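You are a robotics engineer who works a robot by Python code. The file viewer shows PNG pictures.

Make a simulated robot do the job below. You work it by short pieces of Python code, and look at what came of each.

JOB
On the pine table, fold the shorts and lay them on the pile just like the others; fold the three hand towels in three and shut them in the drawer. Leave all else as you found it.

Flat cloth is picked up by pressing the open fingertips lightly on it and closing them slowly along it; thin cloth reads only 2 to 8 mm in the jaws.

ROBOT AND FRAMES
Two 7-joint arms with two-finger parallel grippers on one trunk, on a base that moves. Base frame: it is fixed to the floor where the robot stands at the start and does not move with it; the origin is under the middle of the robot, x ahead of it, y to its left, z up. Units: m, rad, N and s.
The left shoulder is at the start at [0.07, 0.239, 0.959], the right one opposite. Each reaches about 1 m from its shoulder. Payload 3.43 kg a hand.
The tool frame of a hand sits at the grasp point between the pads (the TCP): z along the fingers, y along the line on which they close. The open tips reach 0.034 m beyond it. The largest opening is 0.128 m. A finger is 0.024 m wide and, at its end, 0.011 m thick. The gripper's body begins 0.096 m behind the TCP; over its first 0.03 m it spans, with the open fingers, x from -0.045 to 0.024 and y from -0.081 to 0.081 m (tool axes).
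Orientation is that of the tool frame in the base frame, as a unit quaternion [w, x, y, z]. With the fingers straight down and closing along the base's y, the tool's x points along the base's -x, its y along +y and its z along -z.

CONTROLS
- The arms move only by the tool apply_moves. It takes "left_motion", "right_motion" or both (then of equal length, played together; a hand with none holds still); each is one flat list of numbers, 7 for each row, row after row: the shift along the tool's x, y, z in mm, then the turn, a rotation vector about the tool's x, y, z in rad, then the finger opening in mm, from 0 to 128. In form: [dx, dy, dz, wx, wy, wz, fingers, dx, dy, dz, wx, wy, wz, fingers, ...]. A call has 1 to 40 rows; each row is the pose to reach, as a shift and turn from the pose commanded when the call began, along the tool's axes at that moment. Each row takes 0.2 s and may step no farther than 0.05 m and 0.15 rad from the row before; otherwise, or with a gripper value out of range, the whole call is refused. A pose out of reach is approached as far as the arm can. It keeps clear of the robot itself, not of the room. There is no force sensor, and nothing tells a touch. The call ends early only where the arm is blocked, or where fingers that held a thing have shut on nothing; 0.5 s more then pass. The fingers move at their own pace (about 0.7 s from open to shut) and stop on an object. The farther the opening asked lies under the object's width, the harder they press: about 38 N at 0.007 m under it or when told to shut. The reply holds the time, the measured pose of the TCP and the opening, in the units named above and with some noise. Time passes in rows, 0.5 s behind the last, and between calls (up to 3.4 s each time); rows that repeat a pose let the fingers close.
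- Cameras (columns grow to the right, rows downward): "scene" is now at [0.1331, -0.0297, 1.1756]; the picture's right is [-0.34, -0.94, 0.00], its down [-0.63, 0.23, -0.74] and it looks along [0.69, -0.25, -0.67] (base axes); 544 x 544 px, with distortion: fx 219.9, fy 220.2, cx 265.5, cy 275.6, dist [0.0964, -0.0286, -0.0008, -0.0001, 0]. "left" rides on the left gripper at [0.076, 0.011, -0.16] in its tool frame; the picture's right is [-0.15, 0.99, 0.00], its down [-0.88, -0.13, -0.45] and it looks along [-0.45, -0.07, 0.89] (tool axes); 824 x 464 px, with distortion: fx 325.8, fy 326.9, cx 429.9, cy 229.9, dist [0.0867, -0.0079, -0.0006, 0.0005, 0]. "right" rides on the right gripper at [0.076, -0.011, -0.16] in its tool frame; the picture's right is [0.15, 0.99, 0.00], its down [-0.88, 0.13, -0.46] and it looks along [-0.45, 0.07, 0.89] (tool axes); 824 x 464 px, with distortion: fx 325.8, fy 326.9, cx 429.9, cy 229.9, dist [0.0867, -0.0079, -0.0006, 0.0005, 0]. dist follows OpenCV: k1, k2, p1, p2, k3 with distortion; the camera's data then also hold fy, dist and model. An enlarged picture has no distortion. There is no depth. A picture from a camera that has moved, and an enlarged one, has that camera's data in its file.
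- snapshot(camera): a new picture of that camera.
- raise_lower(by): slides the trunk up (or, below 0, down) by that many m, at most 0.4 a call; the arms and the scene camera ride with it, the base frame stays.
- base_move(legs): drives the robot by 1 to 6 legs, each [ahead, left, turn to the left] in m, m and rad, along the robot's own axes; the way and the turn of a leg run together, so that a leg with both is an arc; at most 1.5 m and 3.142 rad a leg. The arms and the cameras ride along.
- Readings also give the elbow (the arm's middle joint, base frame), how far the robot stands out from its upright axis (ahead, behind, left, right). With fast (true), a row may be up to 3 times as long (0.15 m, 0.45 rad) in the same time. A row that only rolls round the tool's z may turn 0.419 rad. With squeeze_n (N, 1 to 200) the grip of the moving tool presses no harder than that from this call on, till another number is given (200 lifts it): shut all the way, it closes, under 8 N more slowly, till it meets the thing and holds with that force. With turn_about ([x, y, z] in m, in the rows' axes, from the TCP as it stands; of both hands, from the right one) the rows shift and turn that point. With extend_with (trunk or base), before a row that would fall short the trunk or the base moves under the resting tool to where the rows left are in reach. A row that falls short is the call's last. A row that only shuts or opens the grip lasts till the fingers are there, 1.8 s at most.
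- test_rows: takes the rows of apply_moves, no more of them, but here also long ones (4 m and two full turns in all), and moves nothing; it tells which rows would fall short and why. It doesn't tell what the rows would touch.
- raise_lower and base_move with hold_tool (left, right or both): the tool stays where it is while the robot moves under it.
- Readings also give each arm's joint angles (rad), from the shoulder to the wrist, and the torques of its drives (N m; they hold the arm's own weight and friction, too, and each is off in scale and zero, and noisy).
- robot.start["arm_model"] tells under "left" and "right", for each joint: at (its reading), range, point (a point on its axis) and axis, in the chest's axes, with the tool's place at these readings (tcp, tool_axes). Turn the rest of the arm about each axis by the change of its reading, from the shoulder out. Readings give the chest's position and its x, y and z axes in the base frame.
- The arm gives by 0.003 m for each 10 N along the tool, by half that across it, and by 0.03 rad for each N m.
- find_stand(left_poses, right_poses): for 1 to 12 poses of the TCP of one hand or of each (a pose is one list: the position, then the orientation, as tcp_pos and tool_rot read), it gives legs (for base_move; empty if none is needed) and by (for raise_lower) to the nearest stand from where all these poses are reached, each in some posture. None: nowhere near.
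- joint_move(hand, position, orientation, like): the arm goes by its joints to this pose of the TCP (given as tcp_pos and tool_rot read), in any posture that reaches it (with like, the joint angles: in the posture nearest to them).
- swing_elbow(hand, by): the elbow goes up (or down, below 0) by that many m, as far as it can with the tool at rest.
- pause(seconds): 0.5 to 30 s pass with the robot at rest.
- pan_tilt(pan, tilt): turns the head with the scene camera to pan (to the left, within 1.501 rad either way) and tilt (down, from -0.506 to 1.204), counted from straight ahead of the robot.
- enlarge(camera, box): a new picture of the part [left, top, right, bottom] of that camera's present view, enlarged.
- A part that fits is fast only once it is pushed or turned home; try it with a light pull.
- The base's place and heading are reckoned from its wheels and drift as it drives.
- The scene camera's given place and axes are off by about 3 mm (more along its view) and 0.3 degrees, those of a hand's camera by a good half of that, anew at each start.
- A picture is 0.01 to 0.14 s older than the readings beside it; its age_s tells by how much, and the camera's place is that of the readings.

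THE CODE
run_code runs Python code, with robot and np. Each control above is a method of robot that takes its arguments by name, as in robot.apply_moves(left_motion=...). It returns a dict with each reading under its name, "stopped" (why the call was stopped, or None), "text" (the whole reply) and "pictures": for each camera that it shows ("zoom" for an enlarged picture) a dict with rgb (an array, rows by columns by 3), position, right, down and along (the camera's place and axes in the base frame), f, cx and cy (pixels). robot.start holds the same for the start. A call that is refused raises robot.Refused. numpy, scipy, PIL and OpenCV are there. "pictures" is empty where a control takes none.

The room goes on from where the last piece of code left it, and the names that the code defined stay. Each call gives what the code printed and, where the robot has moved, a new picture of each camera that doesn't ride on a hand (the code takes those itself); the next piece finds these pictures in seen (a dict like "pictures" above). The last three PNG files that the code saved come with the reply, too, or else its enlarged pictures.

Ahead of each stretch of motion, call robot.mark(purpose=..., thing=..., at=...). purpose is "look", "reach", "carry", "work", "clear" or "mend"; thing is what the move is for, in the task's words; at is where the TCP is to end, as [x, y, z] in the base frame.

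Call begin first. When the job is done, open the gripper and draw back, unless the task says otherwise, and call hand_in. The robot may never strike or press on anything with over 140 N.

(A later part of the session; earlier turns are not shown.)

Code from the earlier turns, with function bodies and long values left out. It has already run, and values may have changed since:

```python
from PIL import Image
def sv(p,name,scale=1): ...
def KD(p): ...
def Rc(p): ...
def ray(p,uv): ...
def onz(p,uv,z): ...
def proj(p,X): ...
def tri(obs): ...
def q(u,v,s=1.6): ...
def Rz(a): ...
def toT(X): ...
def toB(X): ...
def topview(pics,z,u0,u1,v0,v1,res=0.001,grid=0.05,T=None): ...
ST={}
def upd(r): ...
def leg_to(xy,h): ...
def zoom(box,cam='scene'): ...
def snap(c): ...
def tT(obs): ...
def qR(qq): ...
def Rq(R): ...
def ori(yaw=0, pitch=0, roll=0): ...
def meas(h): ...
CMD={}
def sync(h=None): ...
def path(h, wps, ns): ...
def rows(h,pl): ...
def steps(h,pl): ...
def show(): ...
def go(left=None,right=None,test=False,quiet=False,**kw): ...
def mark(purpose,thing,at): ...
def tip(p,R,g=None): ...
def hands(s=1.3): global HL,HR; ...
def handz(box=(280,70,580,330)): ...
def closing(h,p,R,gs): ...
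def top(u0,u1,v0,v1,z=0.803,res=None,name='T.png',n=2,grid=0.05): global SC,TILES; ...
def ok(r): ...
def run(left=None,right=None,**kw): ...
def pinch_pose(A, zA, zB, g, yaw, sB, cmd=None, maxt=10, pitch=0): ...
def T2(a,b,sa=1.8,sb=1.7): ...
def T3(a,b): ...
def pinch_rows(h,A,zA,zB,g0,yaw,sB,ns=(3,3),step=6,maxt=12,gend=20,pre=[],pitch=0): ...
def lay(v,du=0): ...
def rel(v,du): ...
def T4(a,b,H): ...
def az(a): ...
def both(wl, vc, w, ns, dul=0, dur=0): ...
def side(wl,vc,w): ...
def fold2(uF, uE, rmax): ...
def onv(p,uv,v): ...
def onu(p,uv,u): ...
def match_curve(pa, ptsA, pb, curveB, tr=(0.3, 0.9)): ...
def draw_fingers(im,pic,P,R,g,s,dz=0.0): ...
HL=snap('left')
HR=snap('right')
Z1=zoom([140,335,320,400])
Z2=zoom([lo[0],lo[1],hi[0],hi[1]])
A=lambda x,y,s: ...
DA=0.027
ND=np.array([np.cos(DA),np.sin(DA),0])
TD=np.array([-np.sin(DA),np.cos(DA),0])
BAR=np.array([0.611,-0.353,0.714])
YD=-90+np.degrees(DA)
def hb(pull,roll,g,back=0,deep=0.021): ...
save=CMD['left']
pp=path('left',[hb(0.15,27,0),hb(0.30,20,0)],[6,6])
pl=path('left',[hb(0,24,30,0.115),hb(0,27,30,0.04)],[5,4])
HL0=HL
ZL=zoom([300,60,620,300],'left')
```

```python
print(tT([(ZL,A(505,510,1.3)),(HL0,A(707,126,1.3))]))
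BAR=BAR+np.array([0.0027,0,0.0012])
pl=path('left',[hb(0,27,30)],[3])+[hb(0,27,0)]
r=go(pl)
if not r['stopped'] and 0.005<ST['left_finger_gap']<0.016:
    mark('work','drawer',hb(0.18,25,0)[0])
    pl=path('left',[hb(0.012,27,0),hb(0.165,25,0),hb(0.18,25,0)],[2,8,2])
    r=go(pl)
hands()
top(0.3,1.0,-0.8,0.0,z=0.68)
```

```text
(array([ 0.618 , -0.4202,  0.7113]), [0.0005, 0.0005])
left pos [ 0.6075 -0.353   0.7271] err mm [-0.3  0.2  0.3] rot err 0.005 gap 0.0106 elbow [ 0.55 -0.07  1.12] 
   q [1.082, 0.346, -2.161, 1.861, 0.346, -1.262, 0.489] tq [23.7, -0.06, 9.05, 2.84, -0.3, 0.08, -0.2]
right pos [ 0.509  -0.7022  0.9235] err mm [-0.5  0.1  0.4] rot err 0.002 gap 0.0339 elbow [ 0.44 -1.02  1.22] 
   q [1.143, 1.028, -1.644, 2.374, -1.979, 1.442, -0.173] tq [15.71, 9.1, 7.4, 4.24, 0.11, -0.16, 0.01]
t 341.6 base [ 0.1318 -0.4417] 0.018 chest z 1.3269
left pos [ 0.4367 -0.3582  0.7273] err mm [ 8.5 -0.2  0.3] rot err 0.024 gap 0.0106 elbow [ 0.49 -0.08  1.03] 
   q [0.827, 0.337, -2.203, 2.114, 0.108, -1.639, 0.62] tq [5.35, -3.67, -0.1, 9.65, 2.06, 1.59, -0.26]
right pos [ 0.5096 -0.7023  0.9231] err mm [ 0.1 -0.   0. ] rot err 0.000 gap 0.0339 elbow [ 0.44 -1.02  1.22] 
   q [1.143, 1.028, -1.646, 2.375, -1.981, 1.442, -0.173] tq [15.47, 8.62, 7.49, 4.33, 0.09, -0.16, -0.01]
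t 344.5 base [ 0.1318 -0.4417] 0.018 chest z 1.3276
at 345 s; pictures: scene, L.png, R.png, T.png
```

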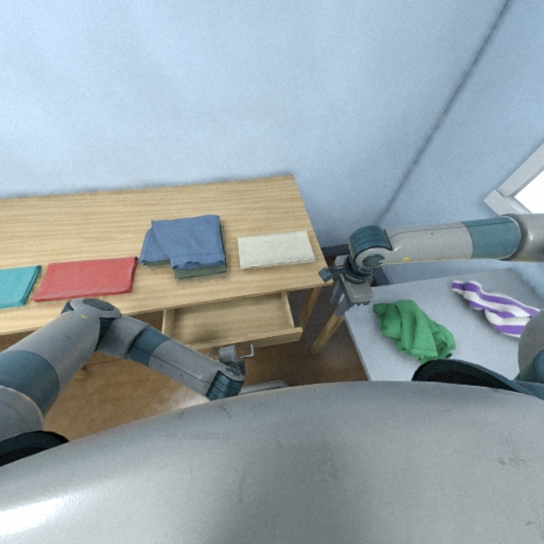

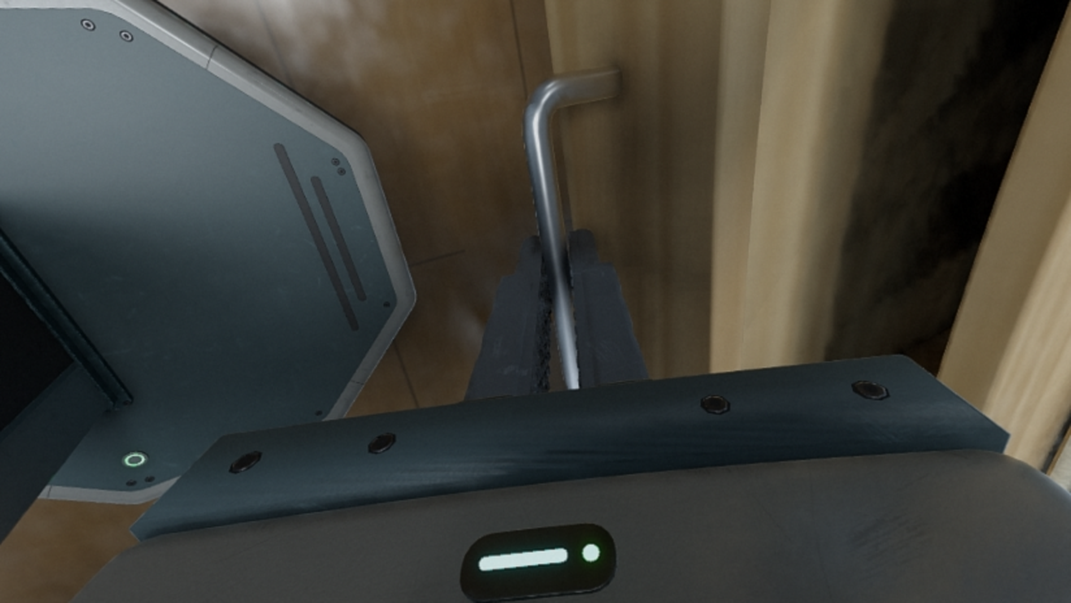

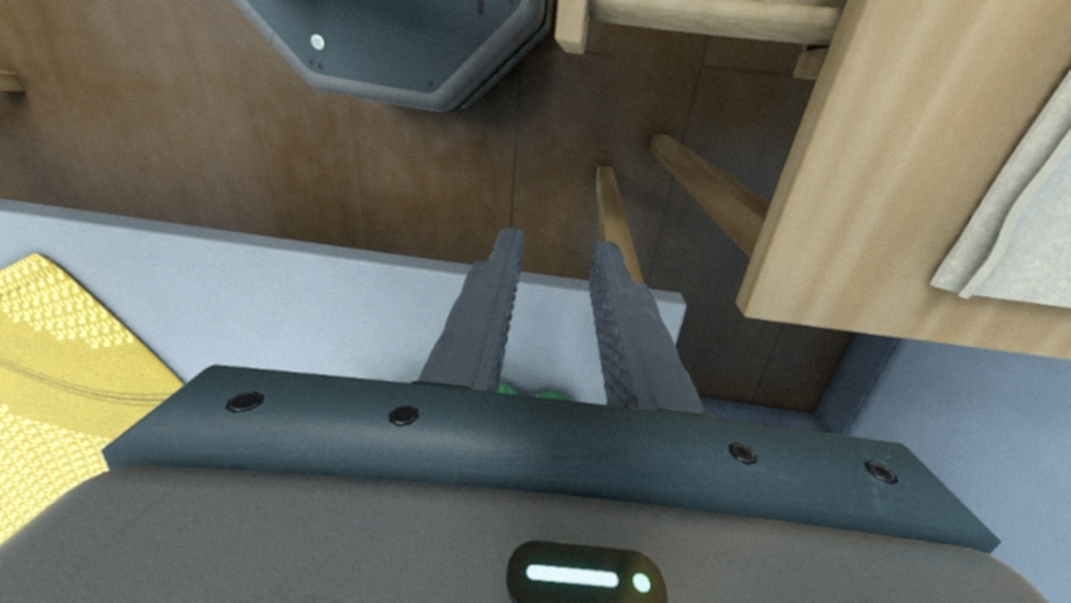

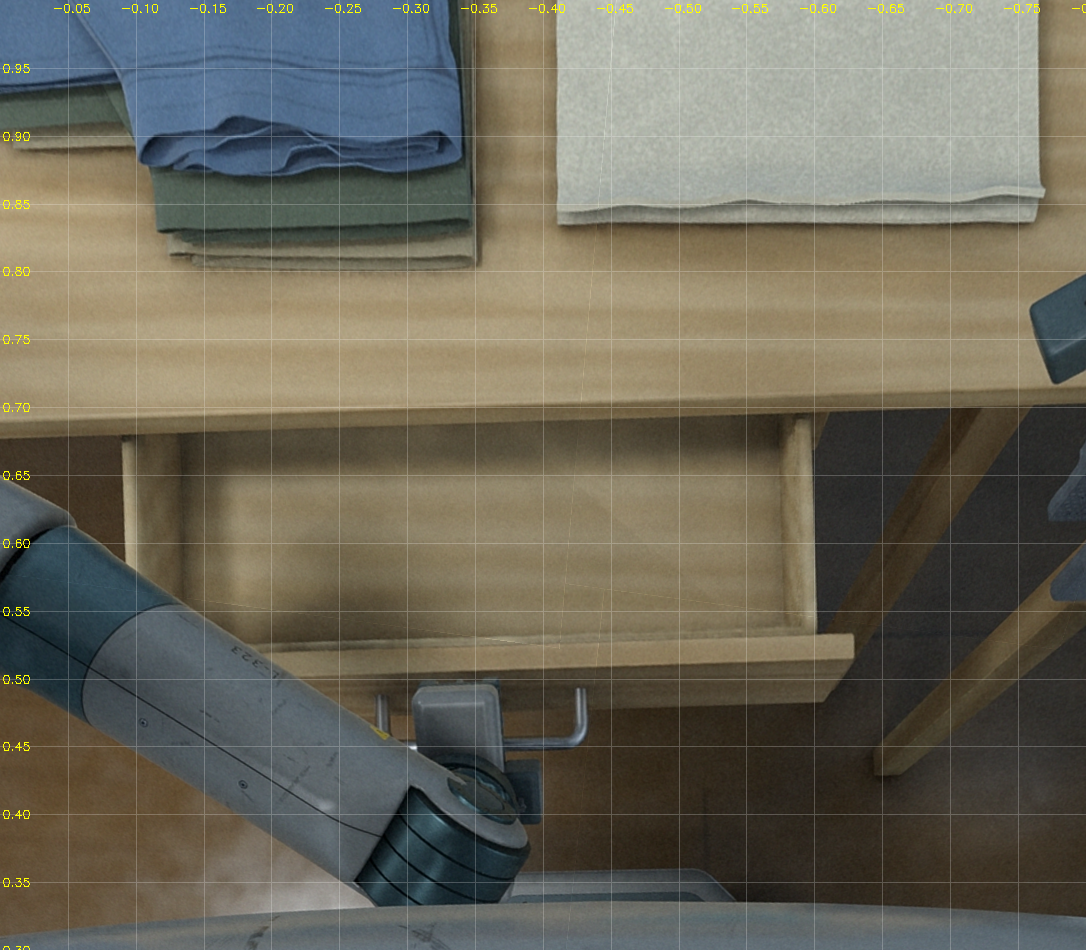

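```python
ZL=zoom([560,0,824,300],'left')
im=ZL['rgb'].astype(float)/255; im=(np.clip(im*2.2,0,1)**0.6*255).astype(np.uint8); Image.fromarray(im).save('Z.png')
ZR=zoom([400,0,700,120],'right'); sv(ZR,'Z2.png',1.3)
print(ZL['rgb'].shape, toT(ZL['position']))
ZS=zoom([150,270,320,370]); sv(ZS,'Z3.png',1.6)
```

```text
(460, 824, 3) [ 0.3741 -0.2844  0.8752]
at 345 s; pictures: Z.png, Z2.png, Z3.png
```

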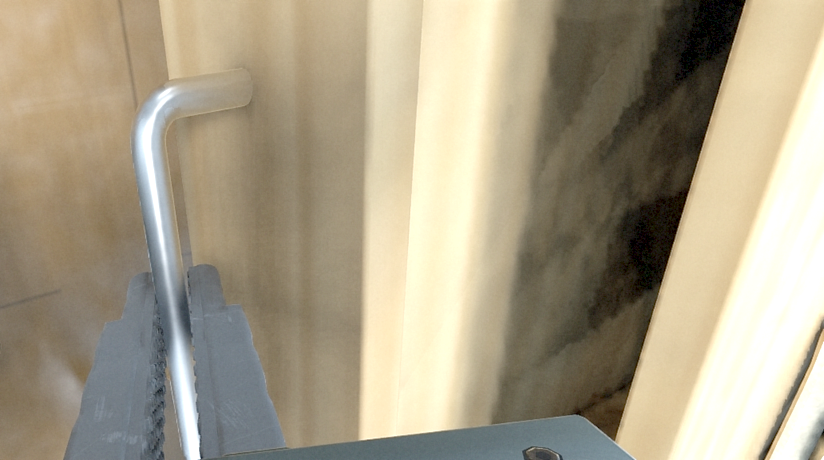

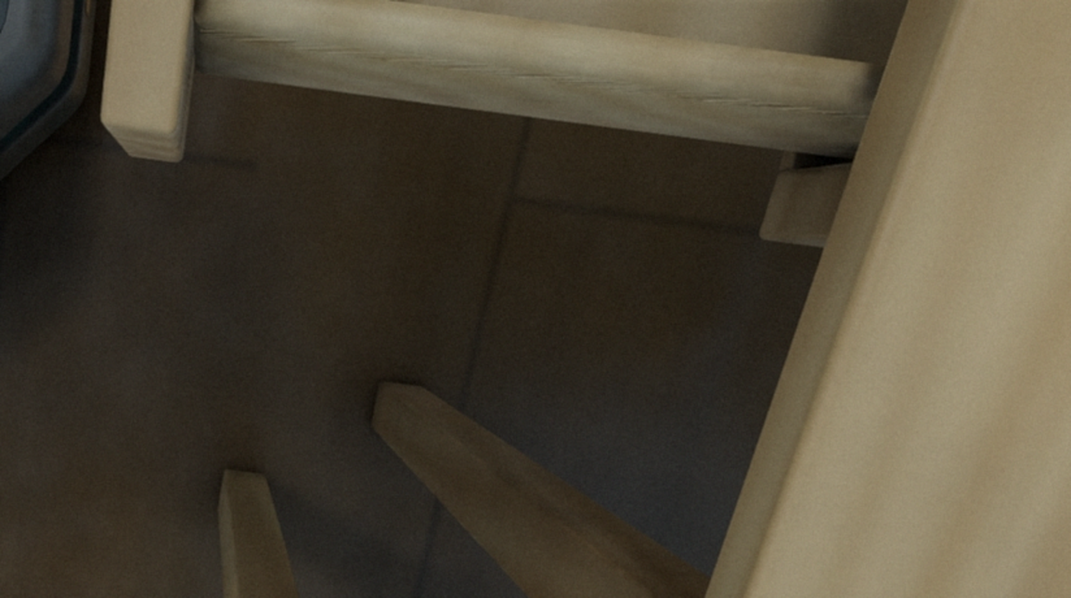

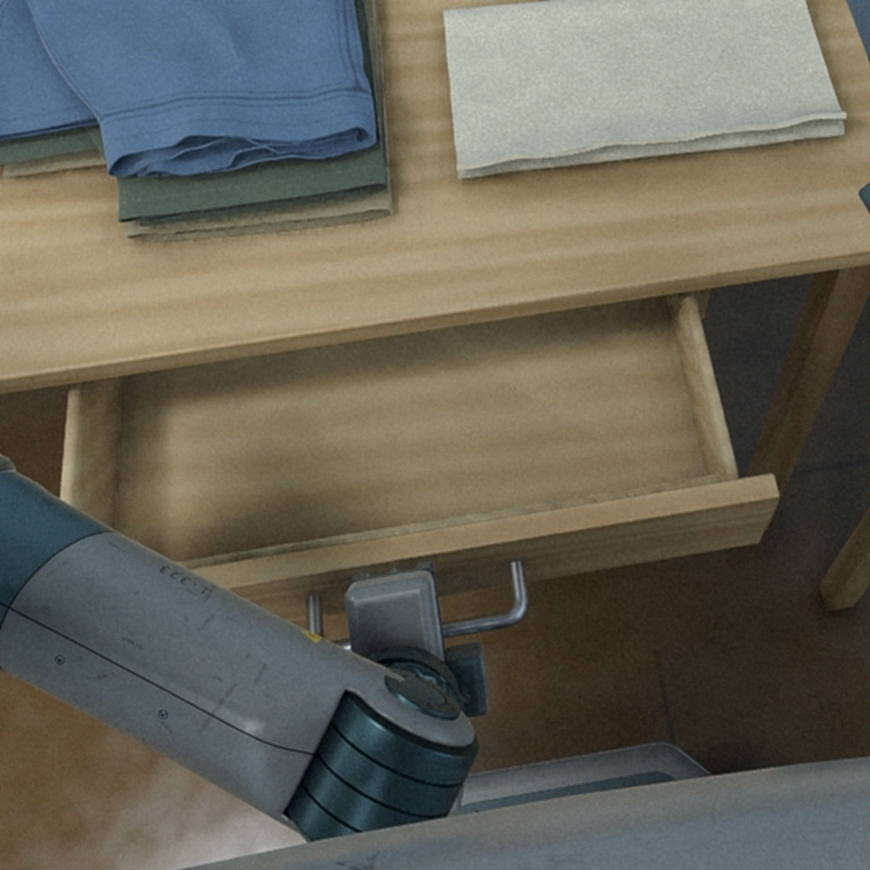

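```python
print(toT(onz(ZL,[[690,200],[630,400]],0.672)))
mark('work','drawer',hb(0.285,18,0)[0])
pl=path('left',[hb(0.195,24,0)],[2]); r=go(pl,quiet=True)
e=meas('left')[0]-CMD['left'][0]; print(e*1000, ST['left_finger_gap'])
if not r['stopped'] and e[0]<0.013:
    pl=path('left',[hb(0.26,20,0),hb(0.285,18,0)],[5,4]); r=go(pl)
hands()
top(0.3,1.0,-0.8,0.0,z=0.672)
```

```text
[[ 0.9119 -0.4062  0.672 ]
 [ 0.9176 -0.5935  0.672 ]]
[ 7.7567 -0.181   0.4239] 0.0106
left pos [ 0.3321 -0.3613  0.7284] err mm [ 7.3 -0.5  0.8] rot err 0.022 gap 0.0106 elbow [ 0.45 -0.09  1.  ] 
   q [0.696, 0.304, -2.246, 2.203, 0.099, -1.747, 0.679] tq [0.54, -3.24, -1.23, 8.92, 2.36, 2.31, -0.34]
right pos [ 0.5095 -0.7023  0.9231] err mm [0. 0. 0.] rot err 0.000 gap 0.0339 elbow [ 0.44 -1.02  1.22] 
   q [1.143, 1.028, -1.644, 2.375, -1.979, 1.443, -0.173] tq [15.19, 8.74, 7.59, 4.61, 0.1, -0.12, 0.02]
t 347.9 base [ 0.1319 -0.4416] 0.018 chest z 1.3268
at 348 s; pictures: scene, L.png, R.png, T.png
```

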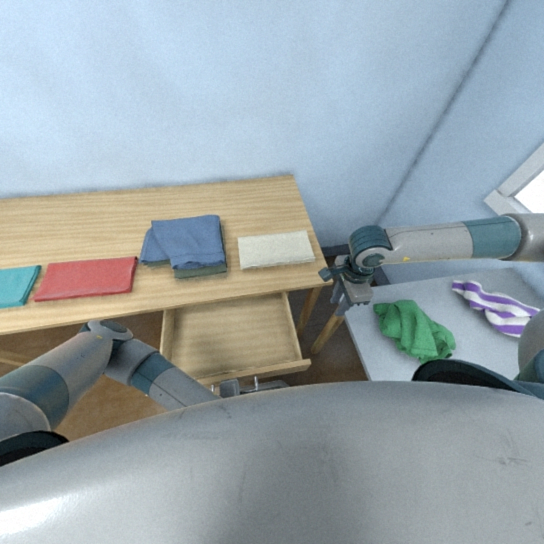

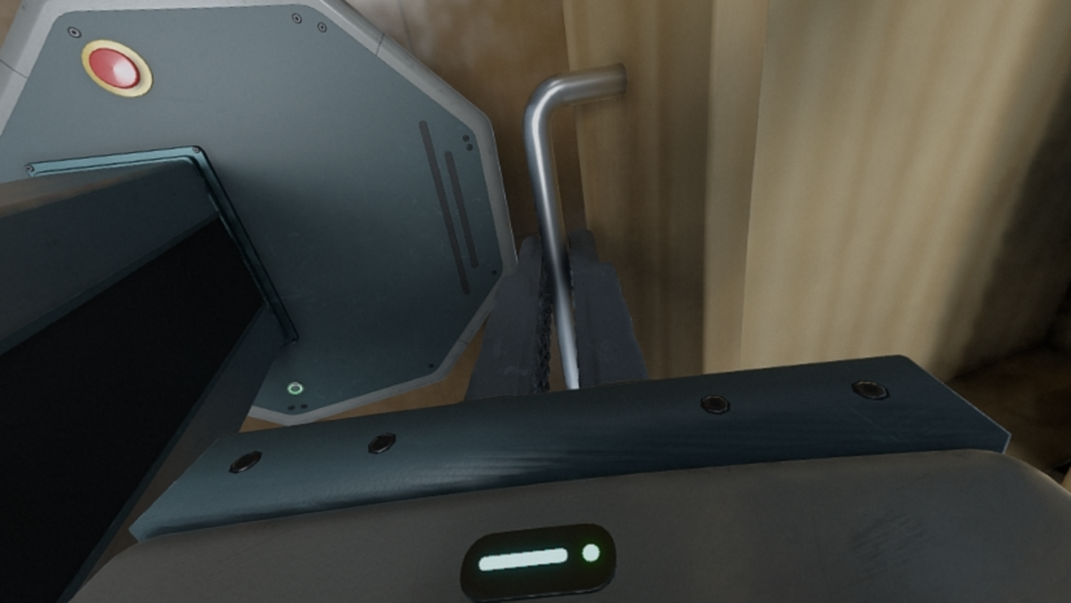

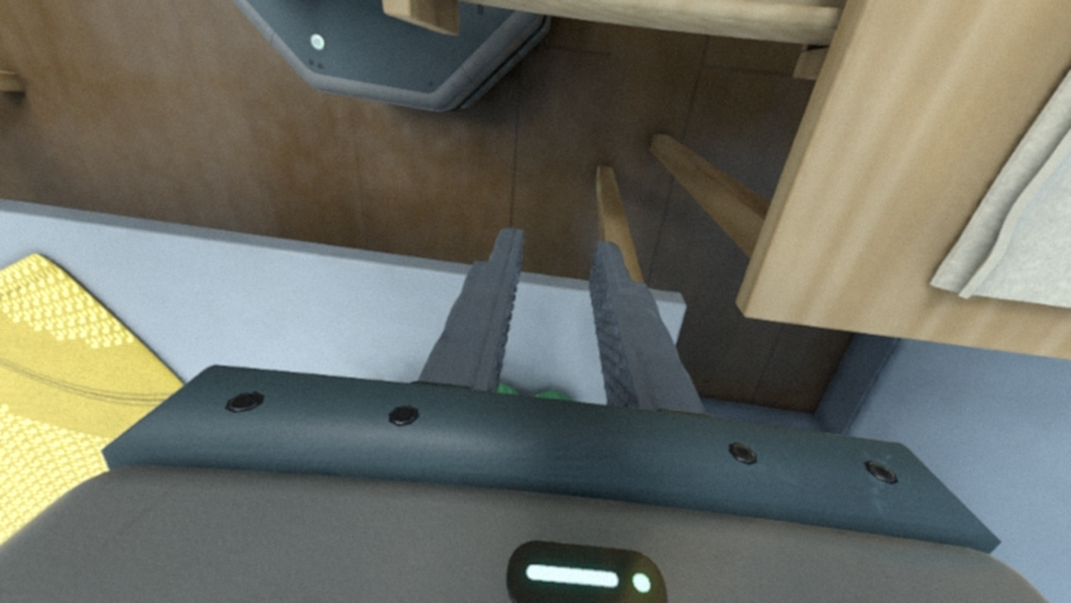

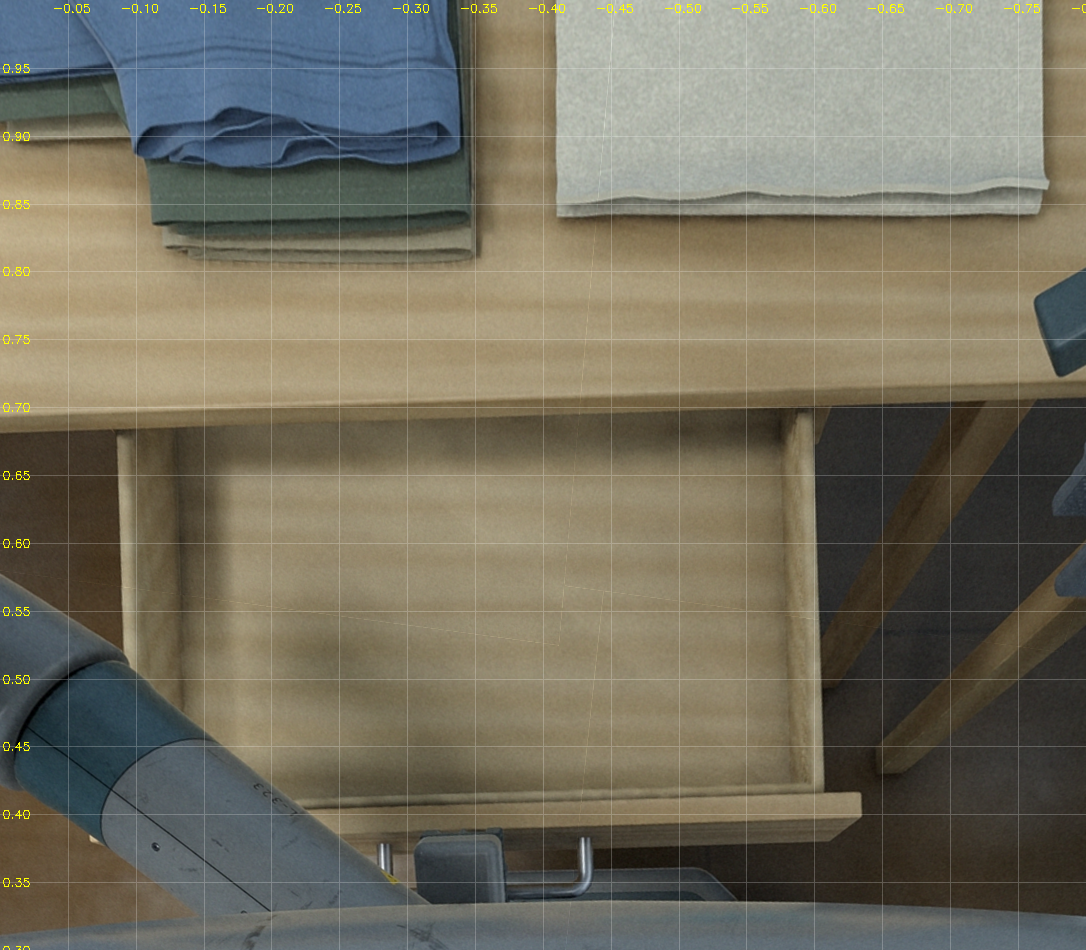

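```python
PULL=0.277
ZL=zoom([680,200,824,340],'left')
im=ZL['rgb'].astype(float)/255; im=(np.clip(im*2.5,0,1)**0.6*255).astype(np.uint8); Image.fromarray(im).save('Z.png')
top(0.66,1.0,-0.80,-0.36,z=0.806,grid=0.02)
```

```text
at 348 s; pictures: Z.png, T.png
```

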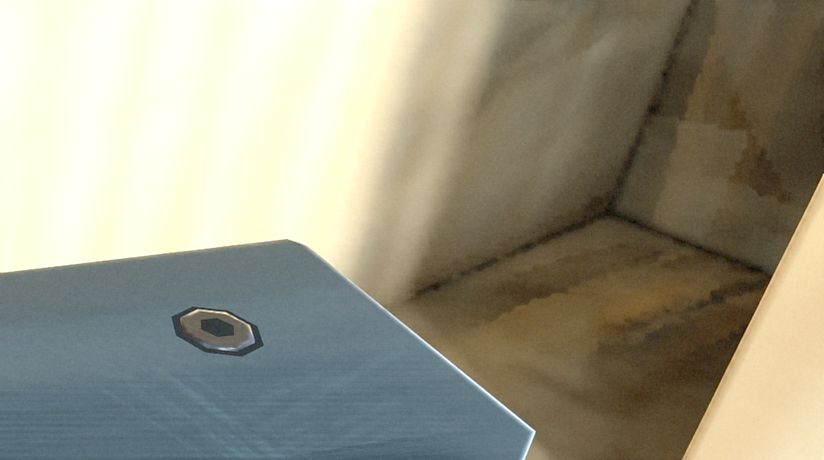

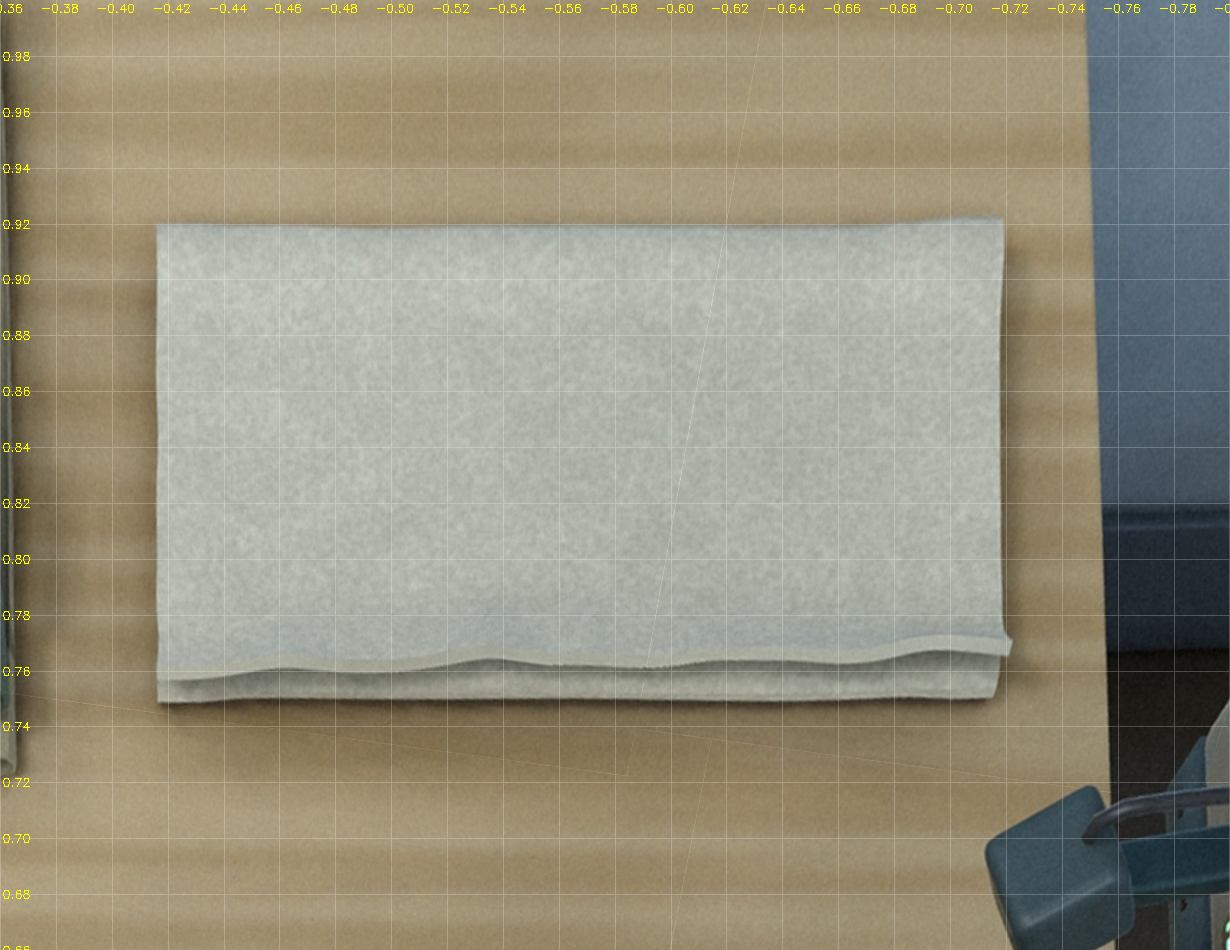

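```python
for z in (0.665,0.672,0.68,0.69): print(z,toT(onz(ZL,[[415,295],[607,212],[685,15]],z)).round(4).tolist())
VC=-0.566;W=0.23
AL=(0.799,VC+W/2);AR=(0.800,VC-W/2)
pL=pinch_pose(AL,0.809,0.802,66,-90,-1,maxt=12);pR=pinch_pose(AR,0.809,0.802,66,-90,-1,maxt=12)
up=lambda p,d:(p[0]+[0,0,d],p[1],p[2])
rel=[hb(PULL,18,30)]
save=CMD['left']; CMD['left']=rel[-1]
pl=path('left',[hb(PULL,16,30,0.06),tip([0.33,-0.375,0.84],ori(-90,0,10),36),tip([0.50,-0.42,0.89],ori(-90,0,8),50),tip([0.72,VC+W/2,0.875],ori(-90,0,6),66),up(pL,0.035)],[2,3,4,6,3]); CMD['left']=save
pr=[CMD['right']]*(1+7)+path('right',[tip([0.72,VC-W/2,0.875],ori(-90,0,6),66),up(pR,0.035)],[8,3])
r=go(rel+pl,pr,test=True)
if ok(r):
    mark('clear','drawer handle',pl[4][0]); 
    r=go(rel,None,quiet=True)
    mark('reach','white hand towel',pL[0])
    r=go(pl,pr[1:])
hands()
```

```text
0.665 [[0.7311, -0.5873, 0.665], [0.8365, -0.5831, 0.665], [0.8331, -0.4962, 0.665]]
0.672 [[0.7169, -0.5777, 0.672], [0.8188, -0.5736, 0.672], [0.8156, -0.4894, 0.672]]
0.68 [[0.7006, -0.5666, 0.68], [0.7987, -0.5627, 0.68], [0.7956, -0.4817, 0.68]]
0.69 [[0.6802, -0.5528, 0.69], [0.7735, -0.549, 0.69], [0.7706, -0.4721, 0.69]]
left 19 max steps (np.float64(0.0577), 0.036)
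right 19 max steps (np.float64(0.0326), 0.022)
left hand would fall short: row 5, 6, 7, 8, 9, 10, 11, 12 (row 5: joint 4, 6 at its end (1 is at the shoulder); short by 0.006 m and 0.0 rad; another posture of the arm reaches the last pose; with extend_with the robot looks for a place from which the rows are in reach)
at 348 s; pictures: scene, L.png, R.png
```

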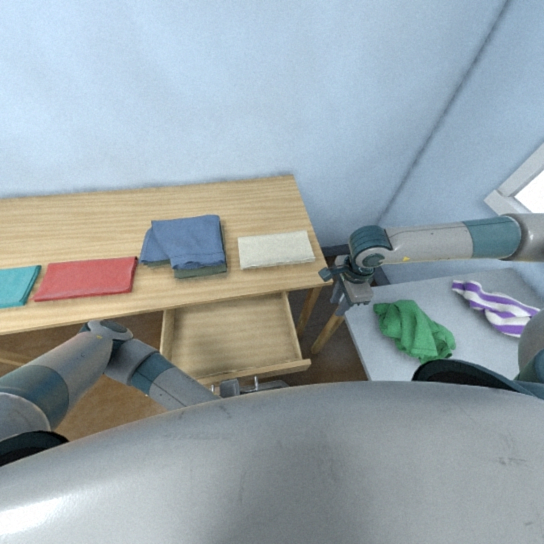

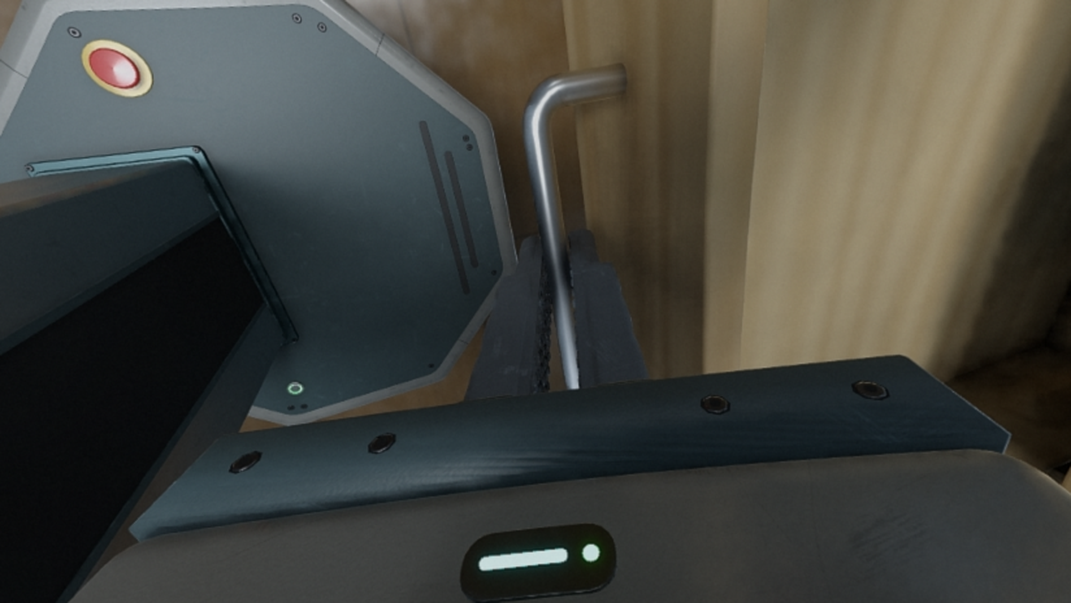

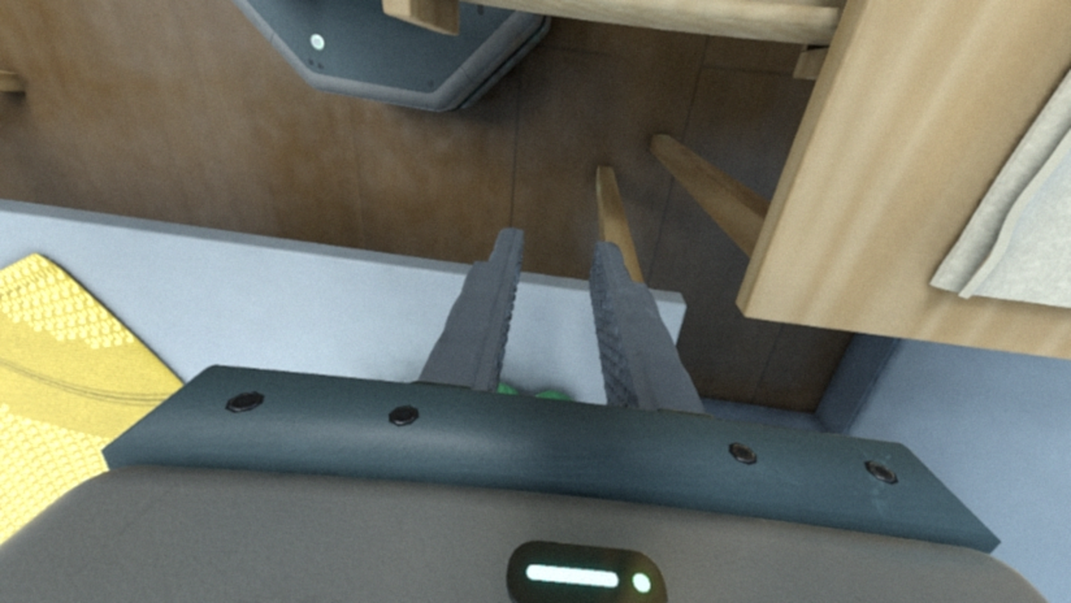

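```python
ZF=0.672
save=CMD['left']; CMD['left']=rel[-1]
pl=path('left',[tip([0.323,-0.361,0.742],ori(YD,0,11),30),tip([0.328,-0.368,0.793],ori(-90,0,2),32),tip([0.42,-0.39,0.82],ori(-90,0,-2),42),tip([0.58,-0.43,0.865],ori(-90,0,2),56),tip([0.72,VC+W/2,0.875],ori(-90,0,6),66),up(pL,0.035)],[2,2,3,4,4,3]); CMD['left']=save
pr=[CMD['right']]*(1+7)+path('right',[tip([0.72,VC-W/2,0.875],ori(-90,0,6),66),up(pR,0.035)],[8,3])
r=go(rel+pl,pr,test=True)
if ok(r):
    mark('clear','drawer handle',pl[3][0]); 
    r=go(rel,None,quiet=True)
    mark('reach','white hand towel',pL[0])
    r=go(pl,pr[1:])
    hands()
```

```text
left 19 max steps (np.float64(0.0442), 0.08)
right 19 max steps (np.float64(0.0326), 0.022)
every row is in reach
left pos [ 0.762  -0.451   0.8748] err mm [-0.6  0.   0.5] rot err 0.002 gap 0.0664 elbow [ 0.6  -0.15  1.18] 
   q [1.237, 0.182, -1.653, 1.408, 1.159, -1.347, -0.297] tq [32.48, -2.96, 11.42, 1.59, 0.12, 0.21, -0.05]
right pos [ 0.7633 -0.6815  0.875 ] err mm [-0.3 -0.5  0.7] rot err 0.002 gap 0.0658 elbow [ 0.53 -0.93  1.2 ] 
   q [1.194, 0.731, -1.585, 1.658, -1.977, 1.276, -0.56] tq [23.45, 7.04, 9.53, 3.17, -0.18, -0.3, 0.12]
t 353.0 base [ 0.1318 -0.4417] 0.018 chest z 1.3268
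at 353 s; pictures: scene, L.png, R.png
```

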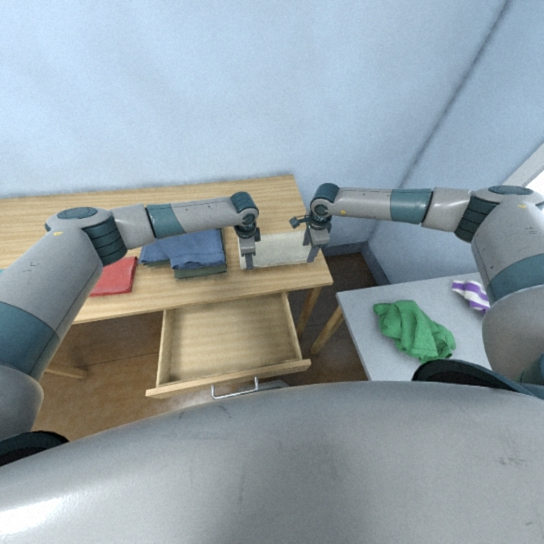

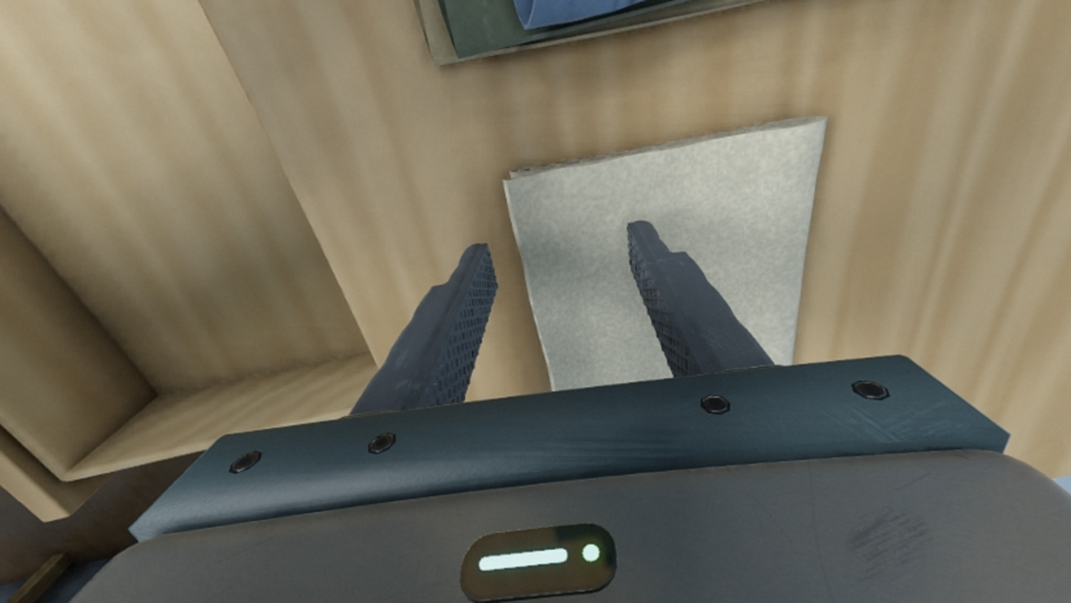

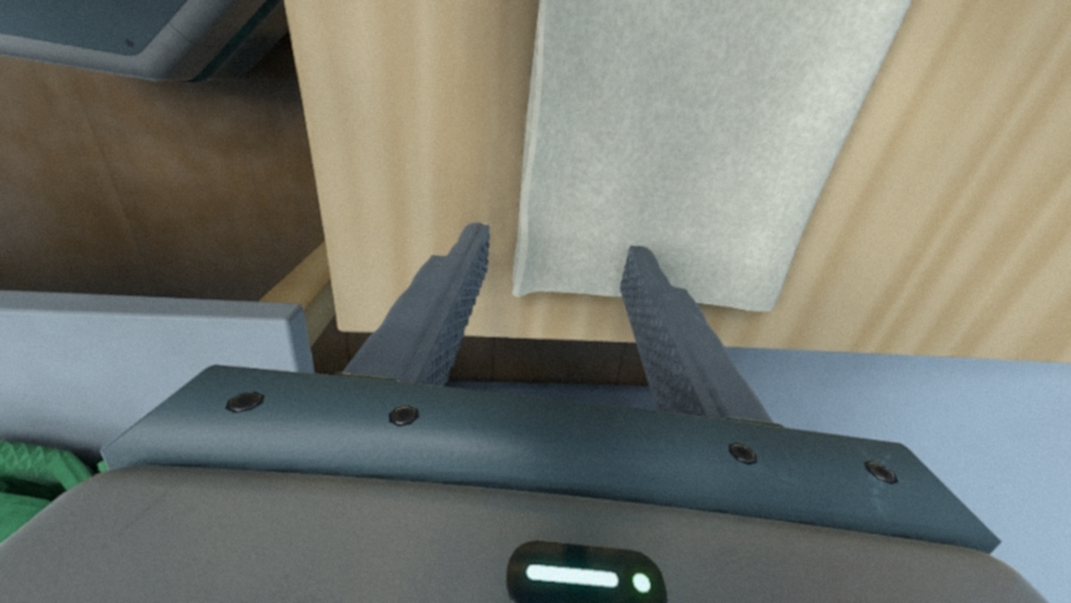

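```python
print(toT(onz(HL,[A(505,183,1.3),A(512,172,1.3),A(530,290,1.3)],0.815)), toT(onz(HR,[A(514,295,1.3),A(528,130,1.3)],0.818)))
print('drawer corner',toT(onz(HL,[A(158,395,1.3)],ZF)))
pl=pinch_rows('left',AL,0.809,0.802,66,-90,-1,ns=(1,2),step=6,maxt=12,gend=24)
pr=pinch_rows('right',AR,0.809,0.802,66,-90,-1,ns=(1,2),step=6,maxt=12,gend=24)
mark('reach','white hand towel',pl[-1][0])
r=run(pl,pr)
hands()
ZS=zoom([225,215,335,290]); sv(ZS,'Z.png',1.6)
```

```text
[[ 0.7469 -0.4171  0.815 ]
 [ 0.7514 -0.4125  0.815 ]
 [ 0.7486 -0.4776  0.815 ]] [[ 0.748  -0.7159  0.818 ]
 [ 0.7462 -0.6291  0.818 ]]
drawer corner [[ 0.3972 -0.5822  0.672 ]]
left 12 max steps (np.float64(0.015), 0.028)
right 12 max steps (np.float64(0.015), 0.028)
every row is in reach
left pos [ 0.7807 -0.4516  0.8423] err mm [-1.4 -0.6  2.1] rot err 0.006 gap 0.0129 elbow [ 0.59 -0.15  1.17] 
   q [1.192, 0.164, -1.682, 1.356, 1.028, -1.264, -0.281] tq [29.48, -1.39, 9.48, 0.04, -0.2, 0.14, -0.06]
right pos [ 0.7823 -0.6804  0.8433] err mm [-0.9  0.6  3.1] rot err 0.004 gap 0.0126 elbow [ 0.52 -0.93  1.18] 
   q [1.138, 0.71, -1.592, 1.611, -2.11, 1.173, -0.536] tq [21.87, 8.26, 8.04, 1.75, -0.35, -0.32, 0.0]
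t 356.2 base [ 0.1318 -0.4417] 0.018 chest z 1.3268
at 357 s; pictures: scene, L.png, R.png, Z.png
```

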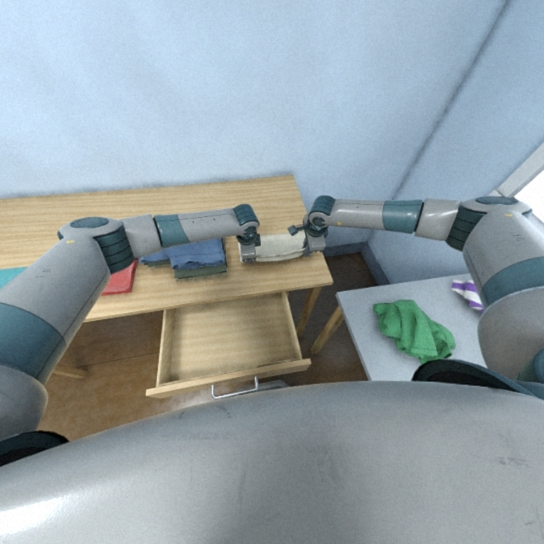

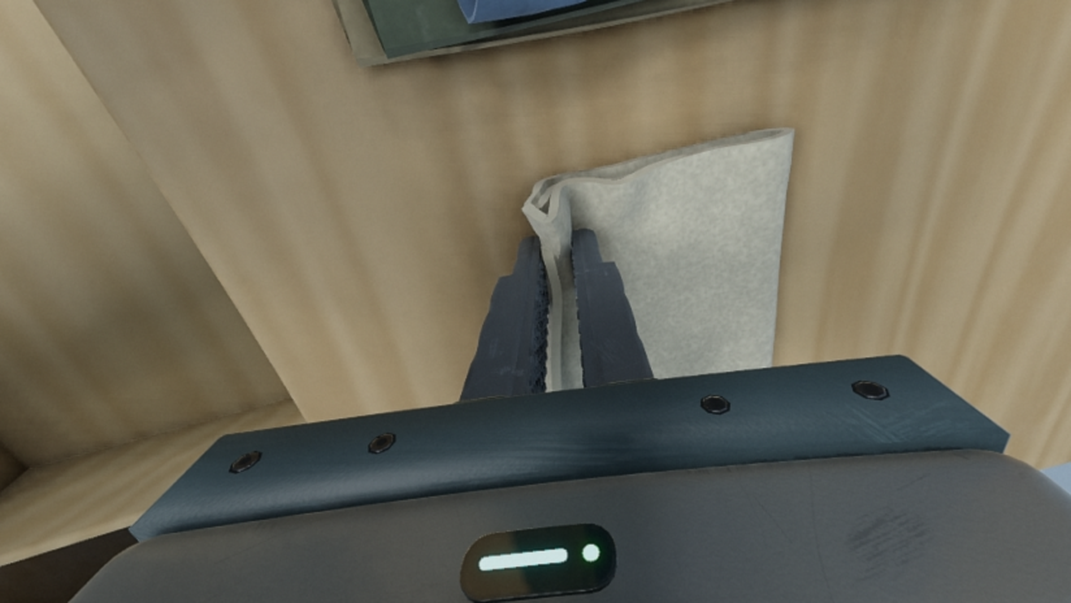

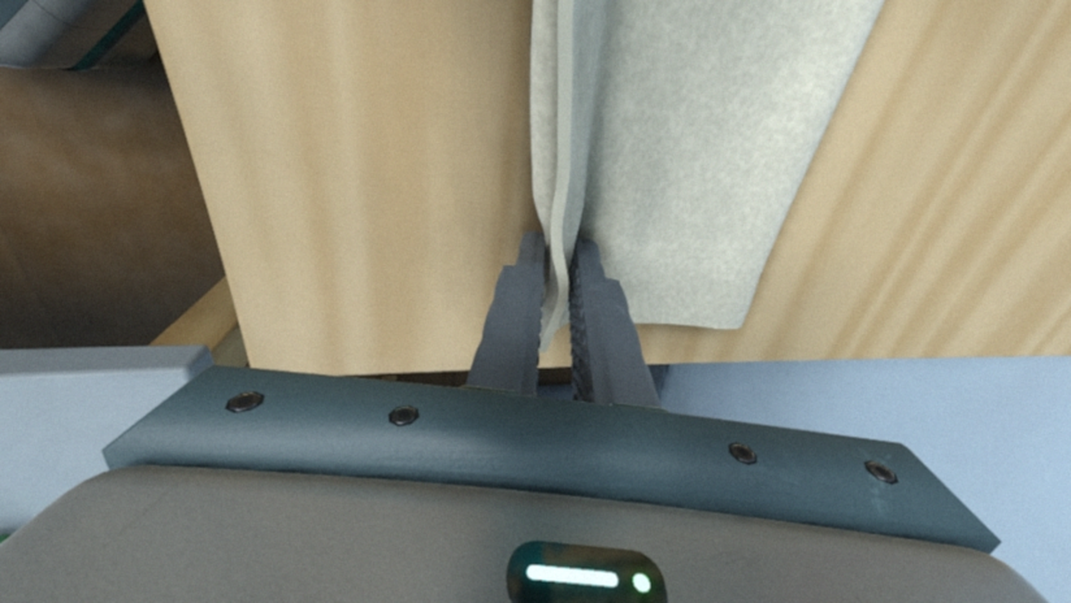

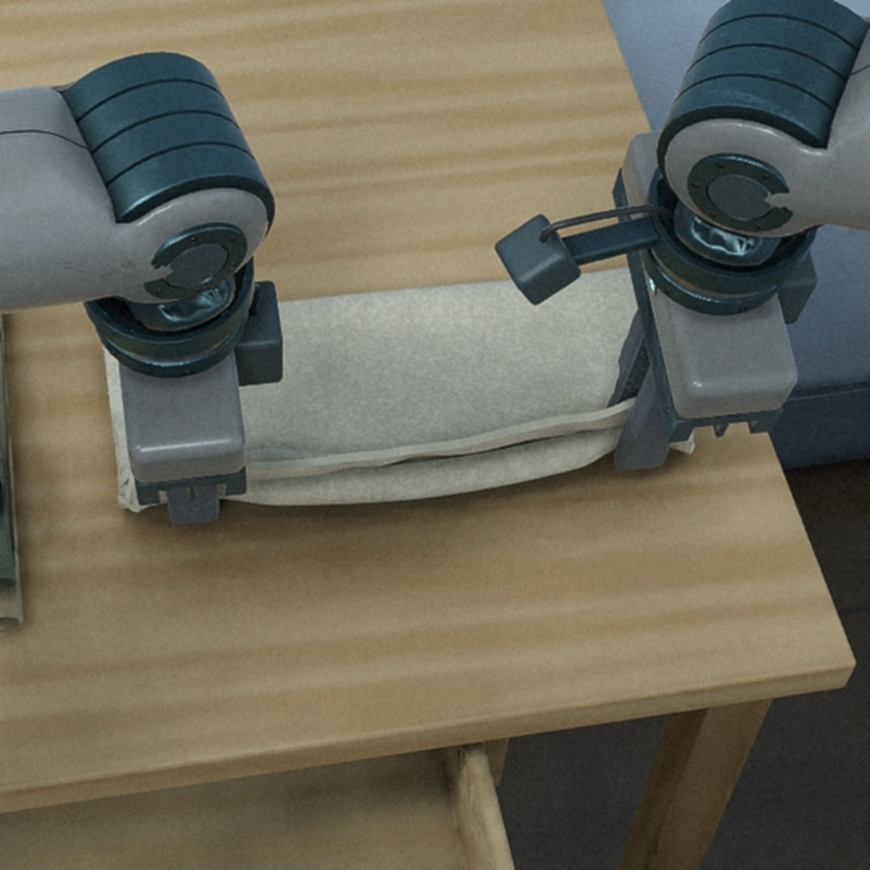

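```python
VD=-0.360
def both2(wl,w,ns):
    # wl: (u,v,z,roll,gap,yaw offset rad): the pair turns as one
    out=[]
    for h,sg in(('left',1),('right',-1)):
        out.append(path(h,[tip(np.array([x[0],x[1],x[2]])+sg*w/2*np.array([-np.sin(x[5]),np.cos(x[5]),0]),ori(-90+np.degrees(x[5]),0,x[3]),x[4]) for x in wl],ns))
    return out
wl=[(0.795,VC,0.875,10,0,0),(0.765,VC,0.945,6,0,0),(0.665,VC+0.035,0.955,4,0,0.005),(0.595,VD-0.04,0.93,8,0,0.02),(0.58,VD,0.875,14,0,DA)]
pl,pr=both2(wl,W,[3,3,4,5,3])
sv_=dict(CMD); CMD['left']=pl[-1];CMD['right']=pr[-1]
ql,qr=both2([(0.595,VD,0.805,22,0,DA),(0.55,VD,0.765,22,0,DA),(0.51,VD,0.72,20,0,DA),(0.49,VD,0.69,16,0,DA),(0.44,VD,0.69,0,24,DA),(0.45,VD,0.82,0,24,DA)],W,[3]*6)
CMD.update(sv_)
r=go(pl+ql,pr+qr,test=True)
```

```text
left 36 max steps (np.float64(0.0627), 0.093)
right 36 max steps (np.float64(0.0627), 0.093)
every row is in reach
at 358 s; pictures: scene
```

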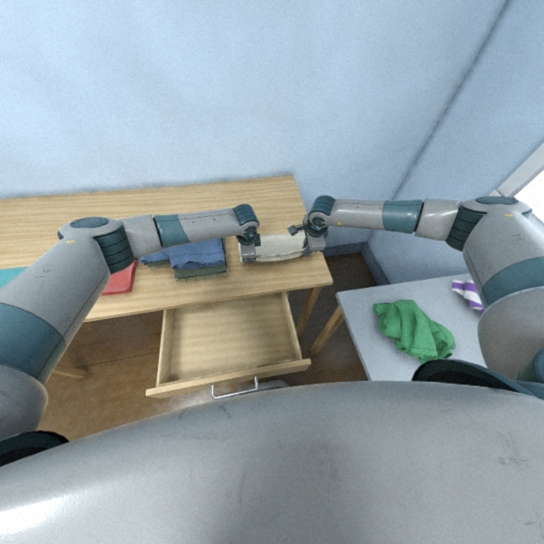

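```python
pl,pr=both2(wl,W,[3,3,4,6,3])
mark('carry','white hand towel',[0.49,VD,0.724])
r=run(pl,pr)
hands()
ZS=zoom([165,250,315,390]); sv(ZS,'Z.png',1.6)
```

```text
left 19 max steps (np.float64(0.0312), 0.035)
right 19 max steps (np.float64(0.0309), 0.035)
every row is in reach
left pos [ 0.5684 -0.2453  0.9078] err mm [-0.3 -0.  -0.2] rot err 0.004 gap 0.0118 elbow [0.49 0.09 1.19] 
   q [1.164, 0.785, -1.744, 2.346, 0.792, -1.471, 0.079] tq [22.05, 5.2, 9.63, 2.69, -0.15, -0.05, -0.07]
right pos [ 0.5743 -0.4754  0.9083] err mm [-0.6 -0.2  0.3] rot err 0.003 gap 0.0118 elbow [ 0.58 -0.81  1.16] 
   q [1.143, 0.401, -1.703, 2.203, -2.302, 1.63, 0.243] tq [20.67, 4.23, 7.97, 5.07, -0.34, 0.06, 0.01]
t 362.8 base [ 0.1318 -0.4417] 0.018 chest z 1.3274
at 363 s; pictures: scene, L.png, R.png, Z.png
```

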